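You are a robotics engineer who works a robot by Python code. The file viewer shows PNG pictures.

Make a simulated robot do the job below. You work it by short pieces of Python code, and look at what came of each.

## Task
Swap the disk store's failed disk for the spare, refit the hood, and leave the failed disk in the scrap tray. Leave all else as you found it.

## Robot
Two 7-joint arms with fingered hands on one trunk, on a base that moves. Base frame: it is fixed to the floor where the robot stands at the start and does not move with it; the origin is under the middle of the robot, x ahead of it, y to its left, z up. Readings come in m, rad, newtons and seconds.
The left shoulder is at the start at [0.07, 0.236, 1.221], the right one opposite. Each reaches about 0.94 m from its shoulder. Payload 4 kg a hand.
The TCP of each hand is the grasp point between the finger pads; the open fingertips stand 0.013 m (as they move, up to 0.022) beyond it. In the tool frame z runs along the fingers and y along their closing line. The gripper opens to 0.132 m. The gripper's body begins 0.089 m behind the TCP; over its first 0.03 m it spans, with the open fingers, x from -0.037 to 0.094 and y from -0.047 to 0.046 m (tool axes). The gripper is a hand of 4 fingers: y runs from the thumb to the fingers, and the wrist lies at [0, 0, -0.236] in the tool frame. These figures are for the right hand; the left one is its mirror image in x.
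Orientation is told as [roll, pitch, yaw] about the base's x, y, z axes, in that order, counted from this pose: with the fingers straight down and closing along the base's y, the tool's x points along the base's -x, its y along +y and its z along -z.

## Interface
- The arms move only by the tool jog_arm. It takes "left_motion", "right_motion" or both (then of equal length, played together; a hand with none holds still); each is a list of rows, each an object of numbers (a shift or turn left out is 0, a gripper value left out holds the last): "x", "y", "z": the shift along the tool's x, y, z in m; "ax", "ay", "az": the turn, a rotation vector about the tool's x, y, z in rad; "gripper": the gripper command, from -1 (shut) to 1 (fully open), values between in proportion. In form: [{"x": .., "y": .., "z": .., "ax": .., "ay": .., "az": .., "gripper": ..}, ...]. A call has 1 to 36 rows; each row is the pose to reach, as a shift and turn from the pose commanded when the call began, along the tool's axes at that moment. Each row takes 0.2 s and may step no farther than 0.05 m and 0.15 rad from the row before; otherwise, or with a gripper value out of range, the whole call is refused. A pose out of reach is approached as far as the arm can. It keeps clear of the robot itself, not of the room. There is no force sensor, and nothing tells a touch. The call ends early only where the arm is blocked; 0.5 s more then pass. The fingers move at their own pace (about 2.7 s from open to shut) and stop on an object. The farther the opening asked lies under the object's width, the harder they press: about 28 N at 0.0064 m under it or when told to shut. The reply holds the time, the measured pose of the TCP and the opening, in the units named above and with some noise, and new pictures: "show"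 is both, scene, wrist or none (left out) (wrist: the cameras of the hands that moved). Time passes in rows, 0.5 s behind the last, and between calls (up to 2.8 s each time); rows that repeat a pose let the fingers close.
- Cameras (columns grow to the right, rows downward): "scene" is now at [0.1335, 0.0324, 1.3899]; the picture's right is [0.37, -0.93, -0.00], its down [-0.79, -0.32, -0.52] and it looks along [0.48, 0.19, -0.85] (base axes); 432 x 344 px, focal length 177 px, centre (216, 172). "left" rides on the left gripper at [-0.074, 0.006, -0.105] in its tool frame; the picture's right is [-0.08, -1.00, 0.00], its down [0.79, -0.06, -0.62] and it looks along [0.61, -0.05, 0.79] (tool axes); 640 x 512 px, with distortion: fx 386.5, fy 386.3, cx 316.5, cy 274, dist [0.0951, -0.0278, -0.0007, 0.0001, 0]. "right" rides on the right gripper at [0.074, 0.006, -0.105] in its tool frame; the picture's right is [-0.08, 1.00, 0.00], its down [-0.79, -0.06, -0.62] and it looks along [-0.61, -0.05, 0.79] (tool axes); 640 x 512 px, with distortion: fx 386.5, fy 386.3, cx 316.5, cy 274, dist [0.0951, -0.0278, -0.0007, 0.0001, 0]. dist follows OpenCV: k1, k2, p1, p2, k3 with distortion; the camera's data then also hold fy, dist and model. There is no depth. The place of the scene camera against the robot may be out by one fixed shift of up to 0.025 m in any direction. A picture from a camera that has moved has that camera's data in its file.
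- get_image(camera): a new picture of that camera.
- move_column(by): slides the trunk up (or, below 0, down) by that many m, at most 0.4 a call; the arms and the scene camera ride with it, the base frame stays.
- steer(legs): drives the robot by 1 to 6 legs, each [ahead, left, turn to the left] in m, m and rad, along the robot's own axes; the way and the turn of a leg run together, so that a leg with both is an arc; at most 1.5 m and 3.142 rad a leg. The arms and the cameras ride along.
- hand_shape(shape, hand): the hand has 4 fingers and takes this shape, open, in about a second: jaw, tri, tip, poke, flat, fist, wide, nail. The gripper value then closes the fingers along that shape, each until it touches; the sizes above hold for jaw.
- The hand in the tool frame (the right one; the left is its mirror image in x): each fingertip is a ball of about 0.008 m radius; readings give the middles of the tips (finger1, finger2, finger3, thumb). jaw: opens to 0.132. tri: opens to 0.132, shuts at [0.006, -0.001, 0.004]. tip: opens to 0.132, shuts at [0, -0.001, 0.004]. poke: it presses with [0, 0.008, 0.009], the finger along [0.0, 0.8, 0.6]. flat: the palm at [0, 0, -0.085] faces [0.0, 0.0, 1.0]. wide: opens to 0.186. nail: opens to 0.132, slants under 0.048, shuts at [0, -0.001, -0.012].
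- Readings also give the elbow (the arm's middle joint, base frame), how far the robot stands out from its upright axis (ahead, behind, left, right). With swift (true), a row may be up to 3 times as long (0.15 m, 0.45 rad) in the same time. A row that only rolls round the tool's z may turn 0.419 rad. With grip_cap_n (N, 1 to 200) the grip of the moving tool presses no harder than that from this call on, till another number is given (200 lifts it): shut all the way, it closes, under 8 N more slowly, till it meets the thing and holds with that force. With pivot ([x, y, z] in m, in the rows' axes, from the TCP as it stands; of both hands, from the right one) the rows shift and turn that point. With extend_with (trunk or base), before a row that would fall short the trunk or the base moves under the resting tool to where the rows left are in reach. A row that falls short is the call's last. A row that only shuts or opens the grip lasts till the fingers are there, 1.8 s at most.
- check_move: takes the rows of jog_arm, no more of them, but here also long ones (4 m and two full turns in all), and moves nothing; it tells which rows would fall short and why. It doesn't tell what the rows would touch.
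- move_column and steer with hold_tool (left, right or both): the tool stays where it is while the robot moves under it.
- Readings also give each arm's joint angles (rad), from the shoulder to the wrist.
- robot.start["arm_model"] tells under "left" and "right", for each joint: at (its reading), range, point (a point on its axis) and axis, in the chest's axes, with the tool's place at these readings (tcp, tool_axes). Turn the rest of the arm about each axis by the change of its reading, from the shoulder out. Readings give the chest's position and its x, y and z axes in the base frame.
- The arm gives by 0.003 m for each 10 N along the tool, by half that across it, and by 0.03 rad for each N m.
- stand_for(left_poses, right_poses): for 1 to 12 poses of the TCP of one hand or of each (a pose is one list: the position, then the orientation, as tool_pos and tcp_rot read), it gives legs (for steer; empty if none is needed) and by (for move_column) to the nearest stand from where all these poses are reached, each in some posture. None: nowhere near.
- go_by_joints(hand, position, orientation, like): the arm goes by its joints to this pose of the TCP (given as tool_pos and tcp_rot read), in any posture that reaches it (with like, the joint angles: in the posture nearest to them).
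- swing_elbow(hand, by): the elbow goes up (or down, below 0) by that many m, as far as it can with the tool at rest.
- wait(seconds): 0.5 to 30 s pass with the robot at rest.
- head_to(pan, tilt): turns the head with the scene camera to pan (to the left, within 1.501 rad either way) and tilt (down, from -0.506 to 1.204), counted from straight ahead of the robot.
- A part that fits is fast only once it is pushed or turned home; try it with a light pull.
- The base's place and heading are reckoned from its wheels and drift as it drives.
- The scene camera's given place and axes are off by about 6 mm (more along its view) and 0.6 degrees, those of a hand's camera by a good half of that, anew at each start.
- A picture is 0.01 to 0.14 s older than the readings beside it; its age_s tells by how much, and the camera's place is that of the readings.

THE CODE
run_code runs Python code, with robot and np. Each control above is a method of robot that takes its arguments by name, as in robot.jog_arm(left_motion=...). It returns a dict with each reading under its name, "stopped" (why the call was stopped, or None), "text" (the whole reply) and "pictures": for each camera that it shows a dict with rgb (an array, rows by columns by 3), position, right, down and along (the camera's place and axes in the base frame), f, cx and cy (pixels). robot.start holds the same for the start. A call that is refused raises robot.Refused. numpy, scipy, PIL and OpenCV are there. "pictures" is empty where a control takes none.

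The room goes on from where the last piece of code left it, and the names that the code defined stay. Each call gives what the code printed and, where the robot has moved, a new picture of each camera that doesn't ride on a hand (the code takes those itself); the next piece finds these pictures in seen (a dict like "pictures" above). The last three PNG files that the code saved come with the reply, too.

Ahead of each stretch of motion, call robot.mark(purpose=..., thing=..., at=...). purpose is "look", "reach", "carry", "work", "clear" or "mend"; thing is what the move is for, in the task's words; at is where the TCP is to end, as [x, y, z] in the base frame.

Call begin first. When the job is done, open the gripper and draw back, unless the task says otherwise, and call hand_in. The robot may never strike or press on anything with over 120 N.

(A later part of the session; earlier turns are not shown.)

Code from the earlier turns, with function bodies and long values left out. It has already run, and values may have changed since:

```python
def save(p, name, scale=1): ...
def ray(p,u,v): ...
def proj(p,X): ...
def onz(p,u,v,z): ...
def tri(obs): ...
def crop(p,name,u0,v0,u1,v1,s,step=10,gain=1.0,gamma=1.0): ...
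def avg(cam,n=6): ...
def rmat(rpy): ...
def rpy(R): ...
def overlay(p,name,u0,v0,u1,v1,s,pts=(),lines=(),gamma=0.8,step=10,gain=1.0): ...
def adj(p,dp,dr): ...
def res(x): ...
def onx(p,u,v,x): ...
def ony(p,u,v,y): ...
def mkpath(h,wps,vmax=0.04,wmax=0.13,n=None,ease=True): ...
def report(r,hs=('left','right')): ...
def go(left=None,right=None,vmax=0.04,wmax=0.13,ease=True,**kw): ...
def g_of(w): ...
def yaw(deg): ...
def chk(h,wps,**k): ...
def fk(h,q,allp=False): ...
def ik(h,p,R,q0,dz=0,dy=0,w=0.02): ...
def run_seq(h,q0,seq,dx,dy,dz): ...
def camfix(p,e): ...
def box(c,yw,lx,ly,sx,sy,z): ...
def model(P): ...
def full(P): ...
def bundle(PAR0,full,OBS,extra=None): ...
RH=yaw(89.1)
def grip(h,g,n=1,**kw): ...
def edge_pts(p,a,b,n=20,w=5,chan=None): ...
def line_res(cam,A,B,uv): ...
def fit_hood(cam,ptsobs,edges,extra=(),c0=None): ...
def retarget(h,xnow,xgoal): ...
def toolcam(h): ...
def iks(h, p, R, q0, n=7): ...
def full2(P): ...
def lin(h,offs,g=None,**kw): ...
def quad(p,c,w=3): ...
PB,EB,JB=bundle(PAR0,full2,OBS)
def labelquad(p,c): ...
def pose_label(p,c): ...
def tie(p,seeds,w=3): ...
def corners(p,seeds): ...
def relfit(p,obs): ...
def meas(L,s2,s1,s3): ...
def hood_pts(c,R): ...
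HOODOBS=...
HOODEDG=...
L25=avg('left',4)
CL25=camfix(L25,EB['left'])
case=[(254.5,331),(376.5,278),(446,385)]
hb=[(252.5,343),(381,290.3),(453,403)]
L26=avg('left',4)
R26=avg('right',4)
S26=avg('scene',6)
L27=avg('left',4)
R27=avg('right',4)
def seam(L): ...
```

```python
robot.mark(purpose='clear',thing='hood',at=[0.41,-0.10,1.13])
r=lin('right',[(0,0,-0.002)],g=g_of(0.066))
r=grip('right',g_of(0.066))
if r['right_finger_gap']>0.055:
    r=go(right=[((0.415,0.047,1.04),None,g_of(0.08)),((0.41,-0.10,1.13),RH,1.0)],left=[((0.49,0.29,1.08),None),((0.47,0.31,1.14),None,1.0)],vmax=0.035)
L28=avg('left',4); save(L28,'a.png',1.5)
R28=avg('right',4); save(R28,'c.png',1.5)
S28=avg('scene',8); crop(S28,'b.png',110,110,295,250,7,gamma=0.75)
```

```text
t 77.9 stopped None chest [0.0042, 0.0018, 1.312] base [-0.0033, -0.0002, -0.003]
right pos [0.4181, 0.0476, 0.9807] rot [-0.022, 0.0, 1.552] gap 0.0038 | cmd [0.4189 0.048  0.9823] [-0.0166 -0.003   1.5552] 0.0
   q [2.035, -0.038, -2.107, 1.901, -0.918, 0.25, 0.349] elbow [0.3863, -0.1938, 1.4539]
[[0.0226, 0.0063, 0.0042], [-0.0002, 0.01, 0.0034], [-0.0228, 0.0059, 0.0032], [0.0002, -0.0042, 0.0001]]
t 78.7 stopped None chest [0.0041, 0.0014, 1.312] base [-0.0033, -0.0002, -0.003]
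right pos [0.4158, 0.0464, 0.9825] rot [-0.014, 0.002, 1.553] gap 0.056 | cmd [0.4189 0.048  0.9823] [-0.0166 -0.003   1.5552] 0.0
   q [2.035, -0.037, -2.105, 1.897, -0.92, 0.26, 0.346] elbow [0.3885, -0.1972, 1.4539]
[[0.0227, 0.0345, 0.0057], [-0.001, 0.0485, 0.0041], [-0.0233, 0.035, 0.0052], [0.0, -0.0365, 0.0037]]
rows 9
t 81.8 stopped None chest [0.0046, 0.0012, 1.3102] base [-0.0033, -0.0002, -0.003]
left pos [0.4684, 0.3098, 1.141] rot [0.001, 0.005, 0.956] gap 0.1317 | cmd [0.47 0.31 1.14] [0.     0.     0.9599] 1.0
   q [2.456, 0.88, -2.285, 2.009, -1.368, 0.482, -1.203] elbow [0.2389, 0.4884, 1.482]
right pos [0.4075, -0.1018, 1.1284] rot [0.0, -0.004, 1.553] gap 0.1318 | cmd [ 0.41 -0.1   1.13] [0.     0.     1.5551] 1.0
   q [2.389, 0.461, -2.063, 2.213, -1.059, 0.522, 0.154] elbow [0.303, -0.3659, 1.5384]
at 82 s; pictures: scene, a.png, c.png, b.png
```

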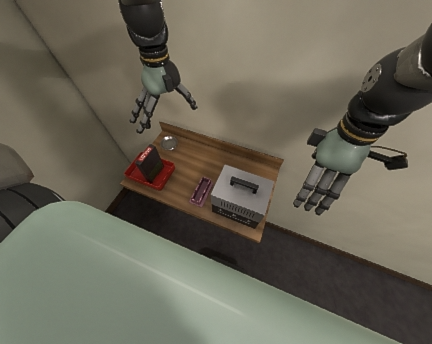

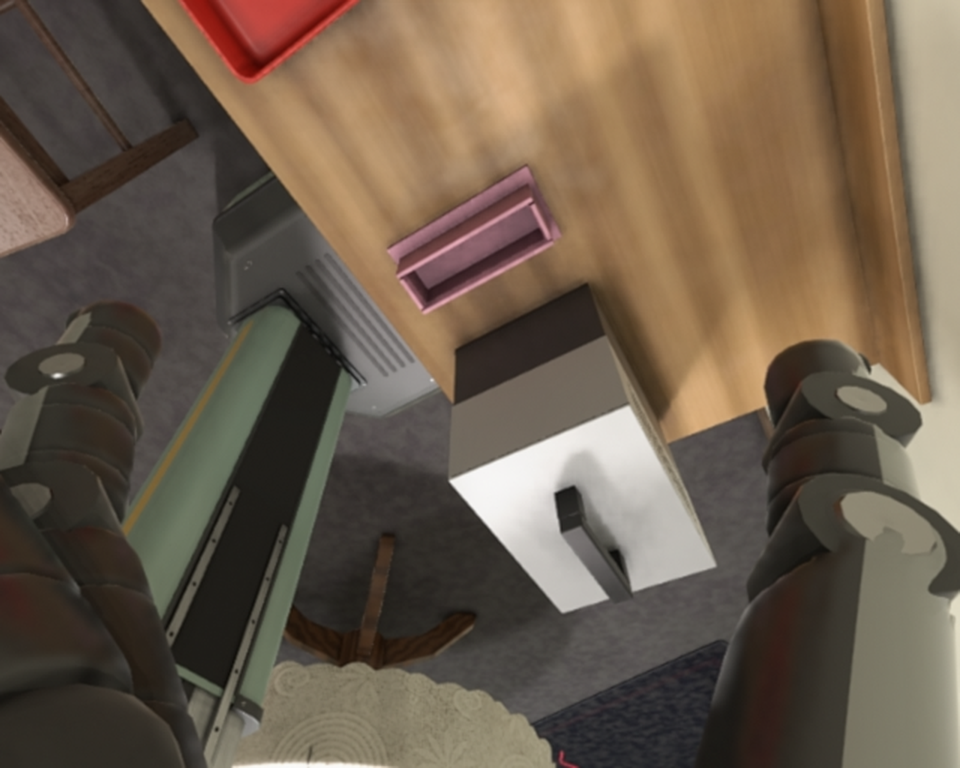

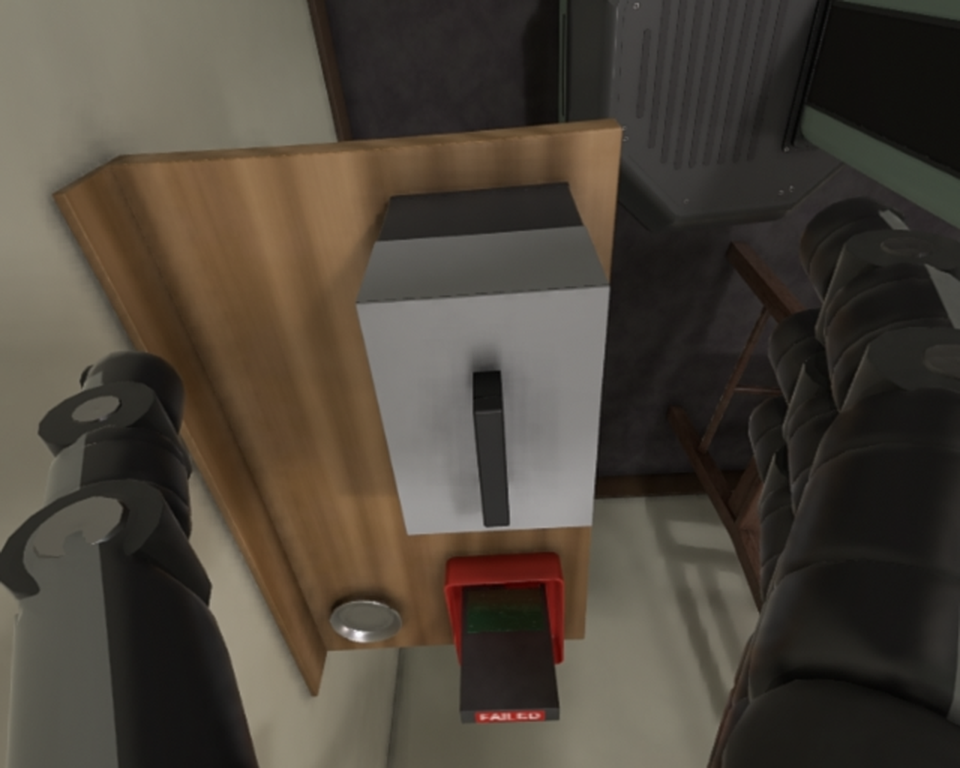

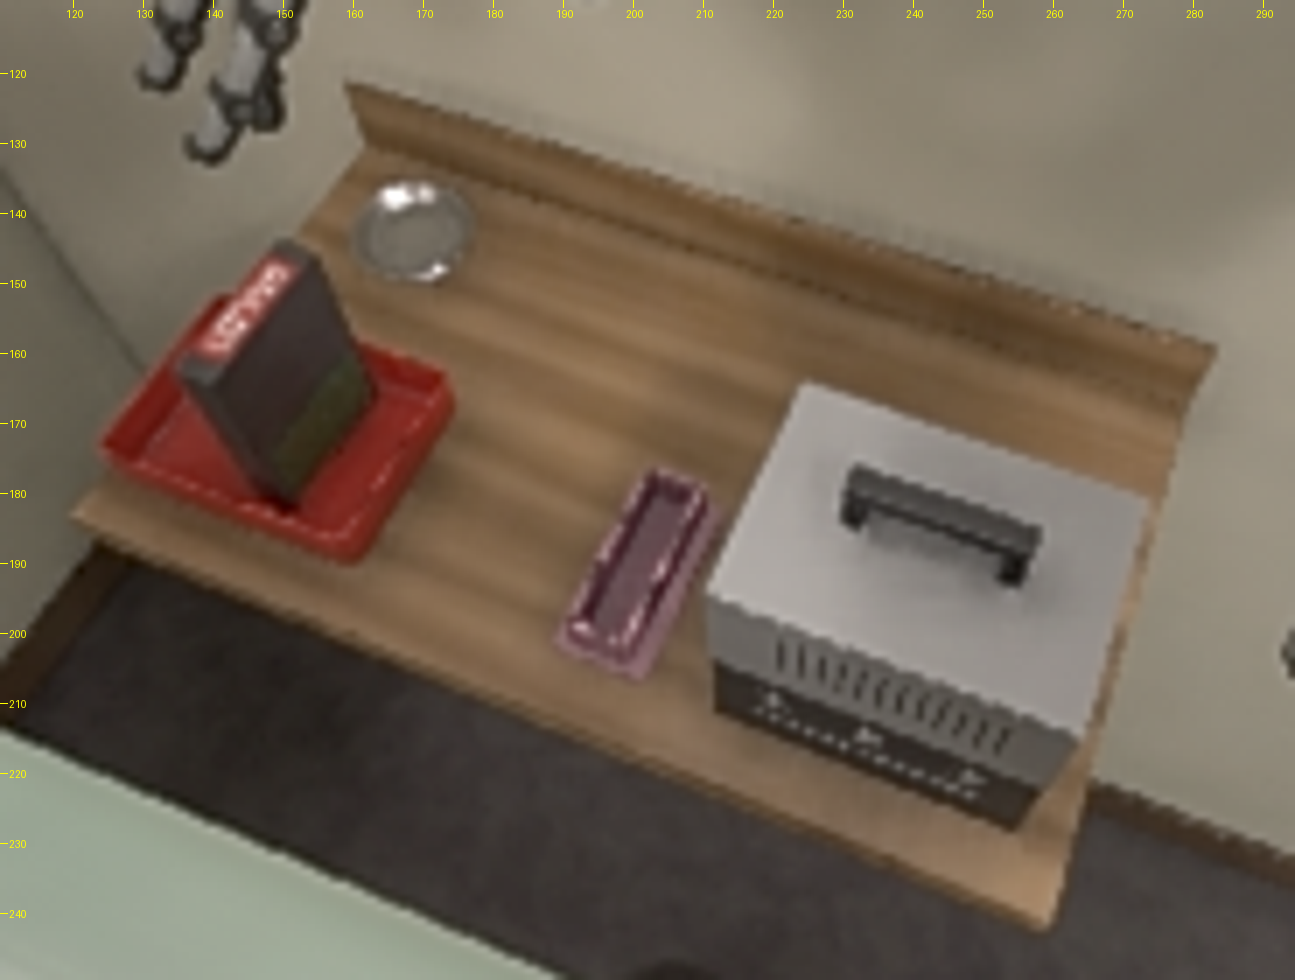

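```python
M=full2(PB); ring=[('FR','NR'),('NR','NL'),('NL','FL'),('FL','FR')]
ln=[(M[k+a],M[k+b]) for k in ('hood','tray') for a,b in ring]+[(M['hoodbFR'],M['hoodbNR']),(M['hoodbFL'],M['hoodbNL']),(M['storeFR'],M['storeNR'])]
overlay(camfix(R28,EB['right']),'a.png',210,100,430,470,3,[],ln,step=50,gamma=.7)
overlay(camfix(L28,EB['left']),'b.png',240,100,500,420,3,[],ln[:4]+ln[8:10],step=50,gamma=.7)
```

```text
at 82 s; pictures: a.png, b.png
```

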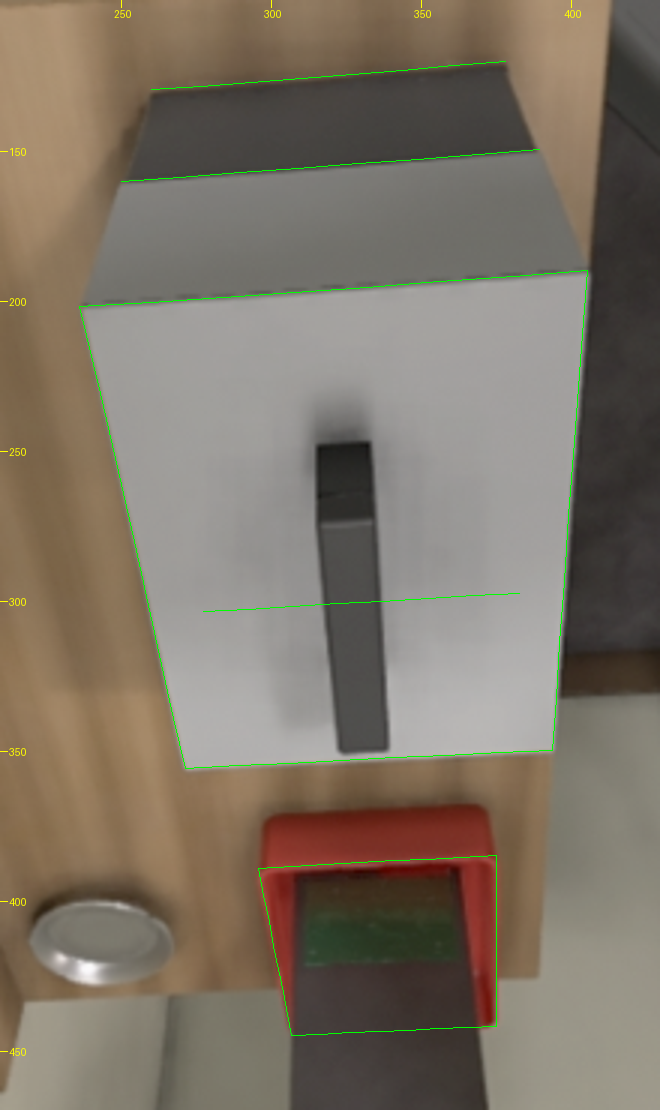

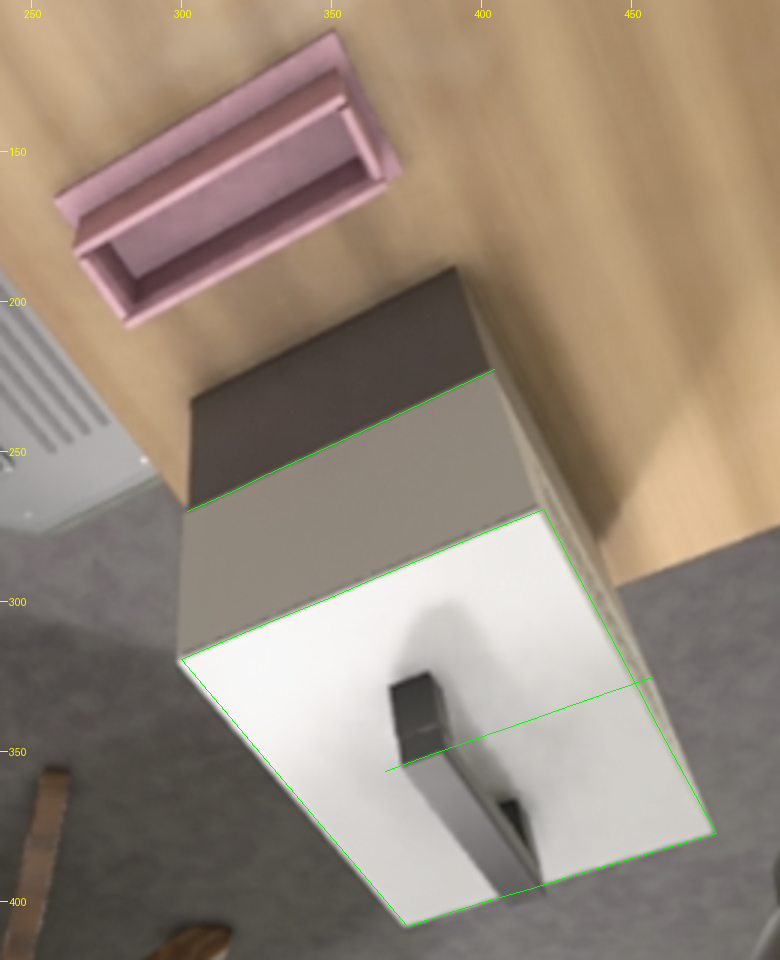

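Request:
hand_in()

```text
Handed in.
```

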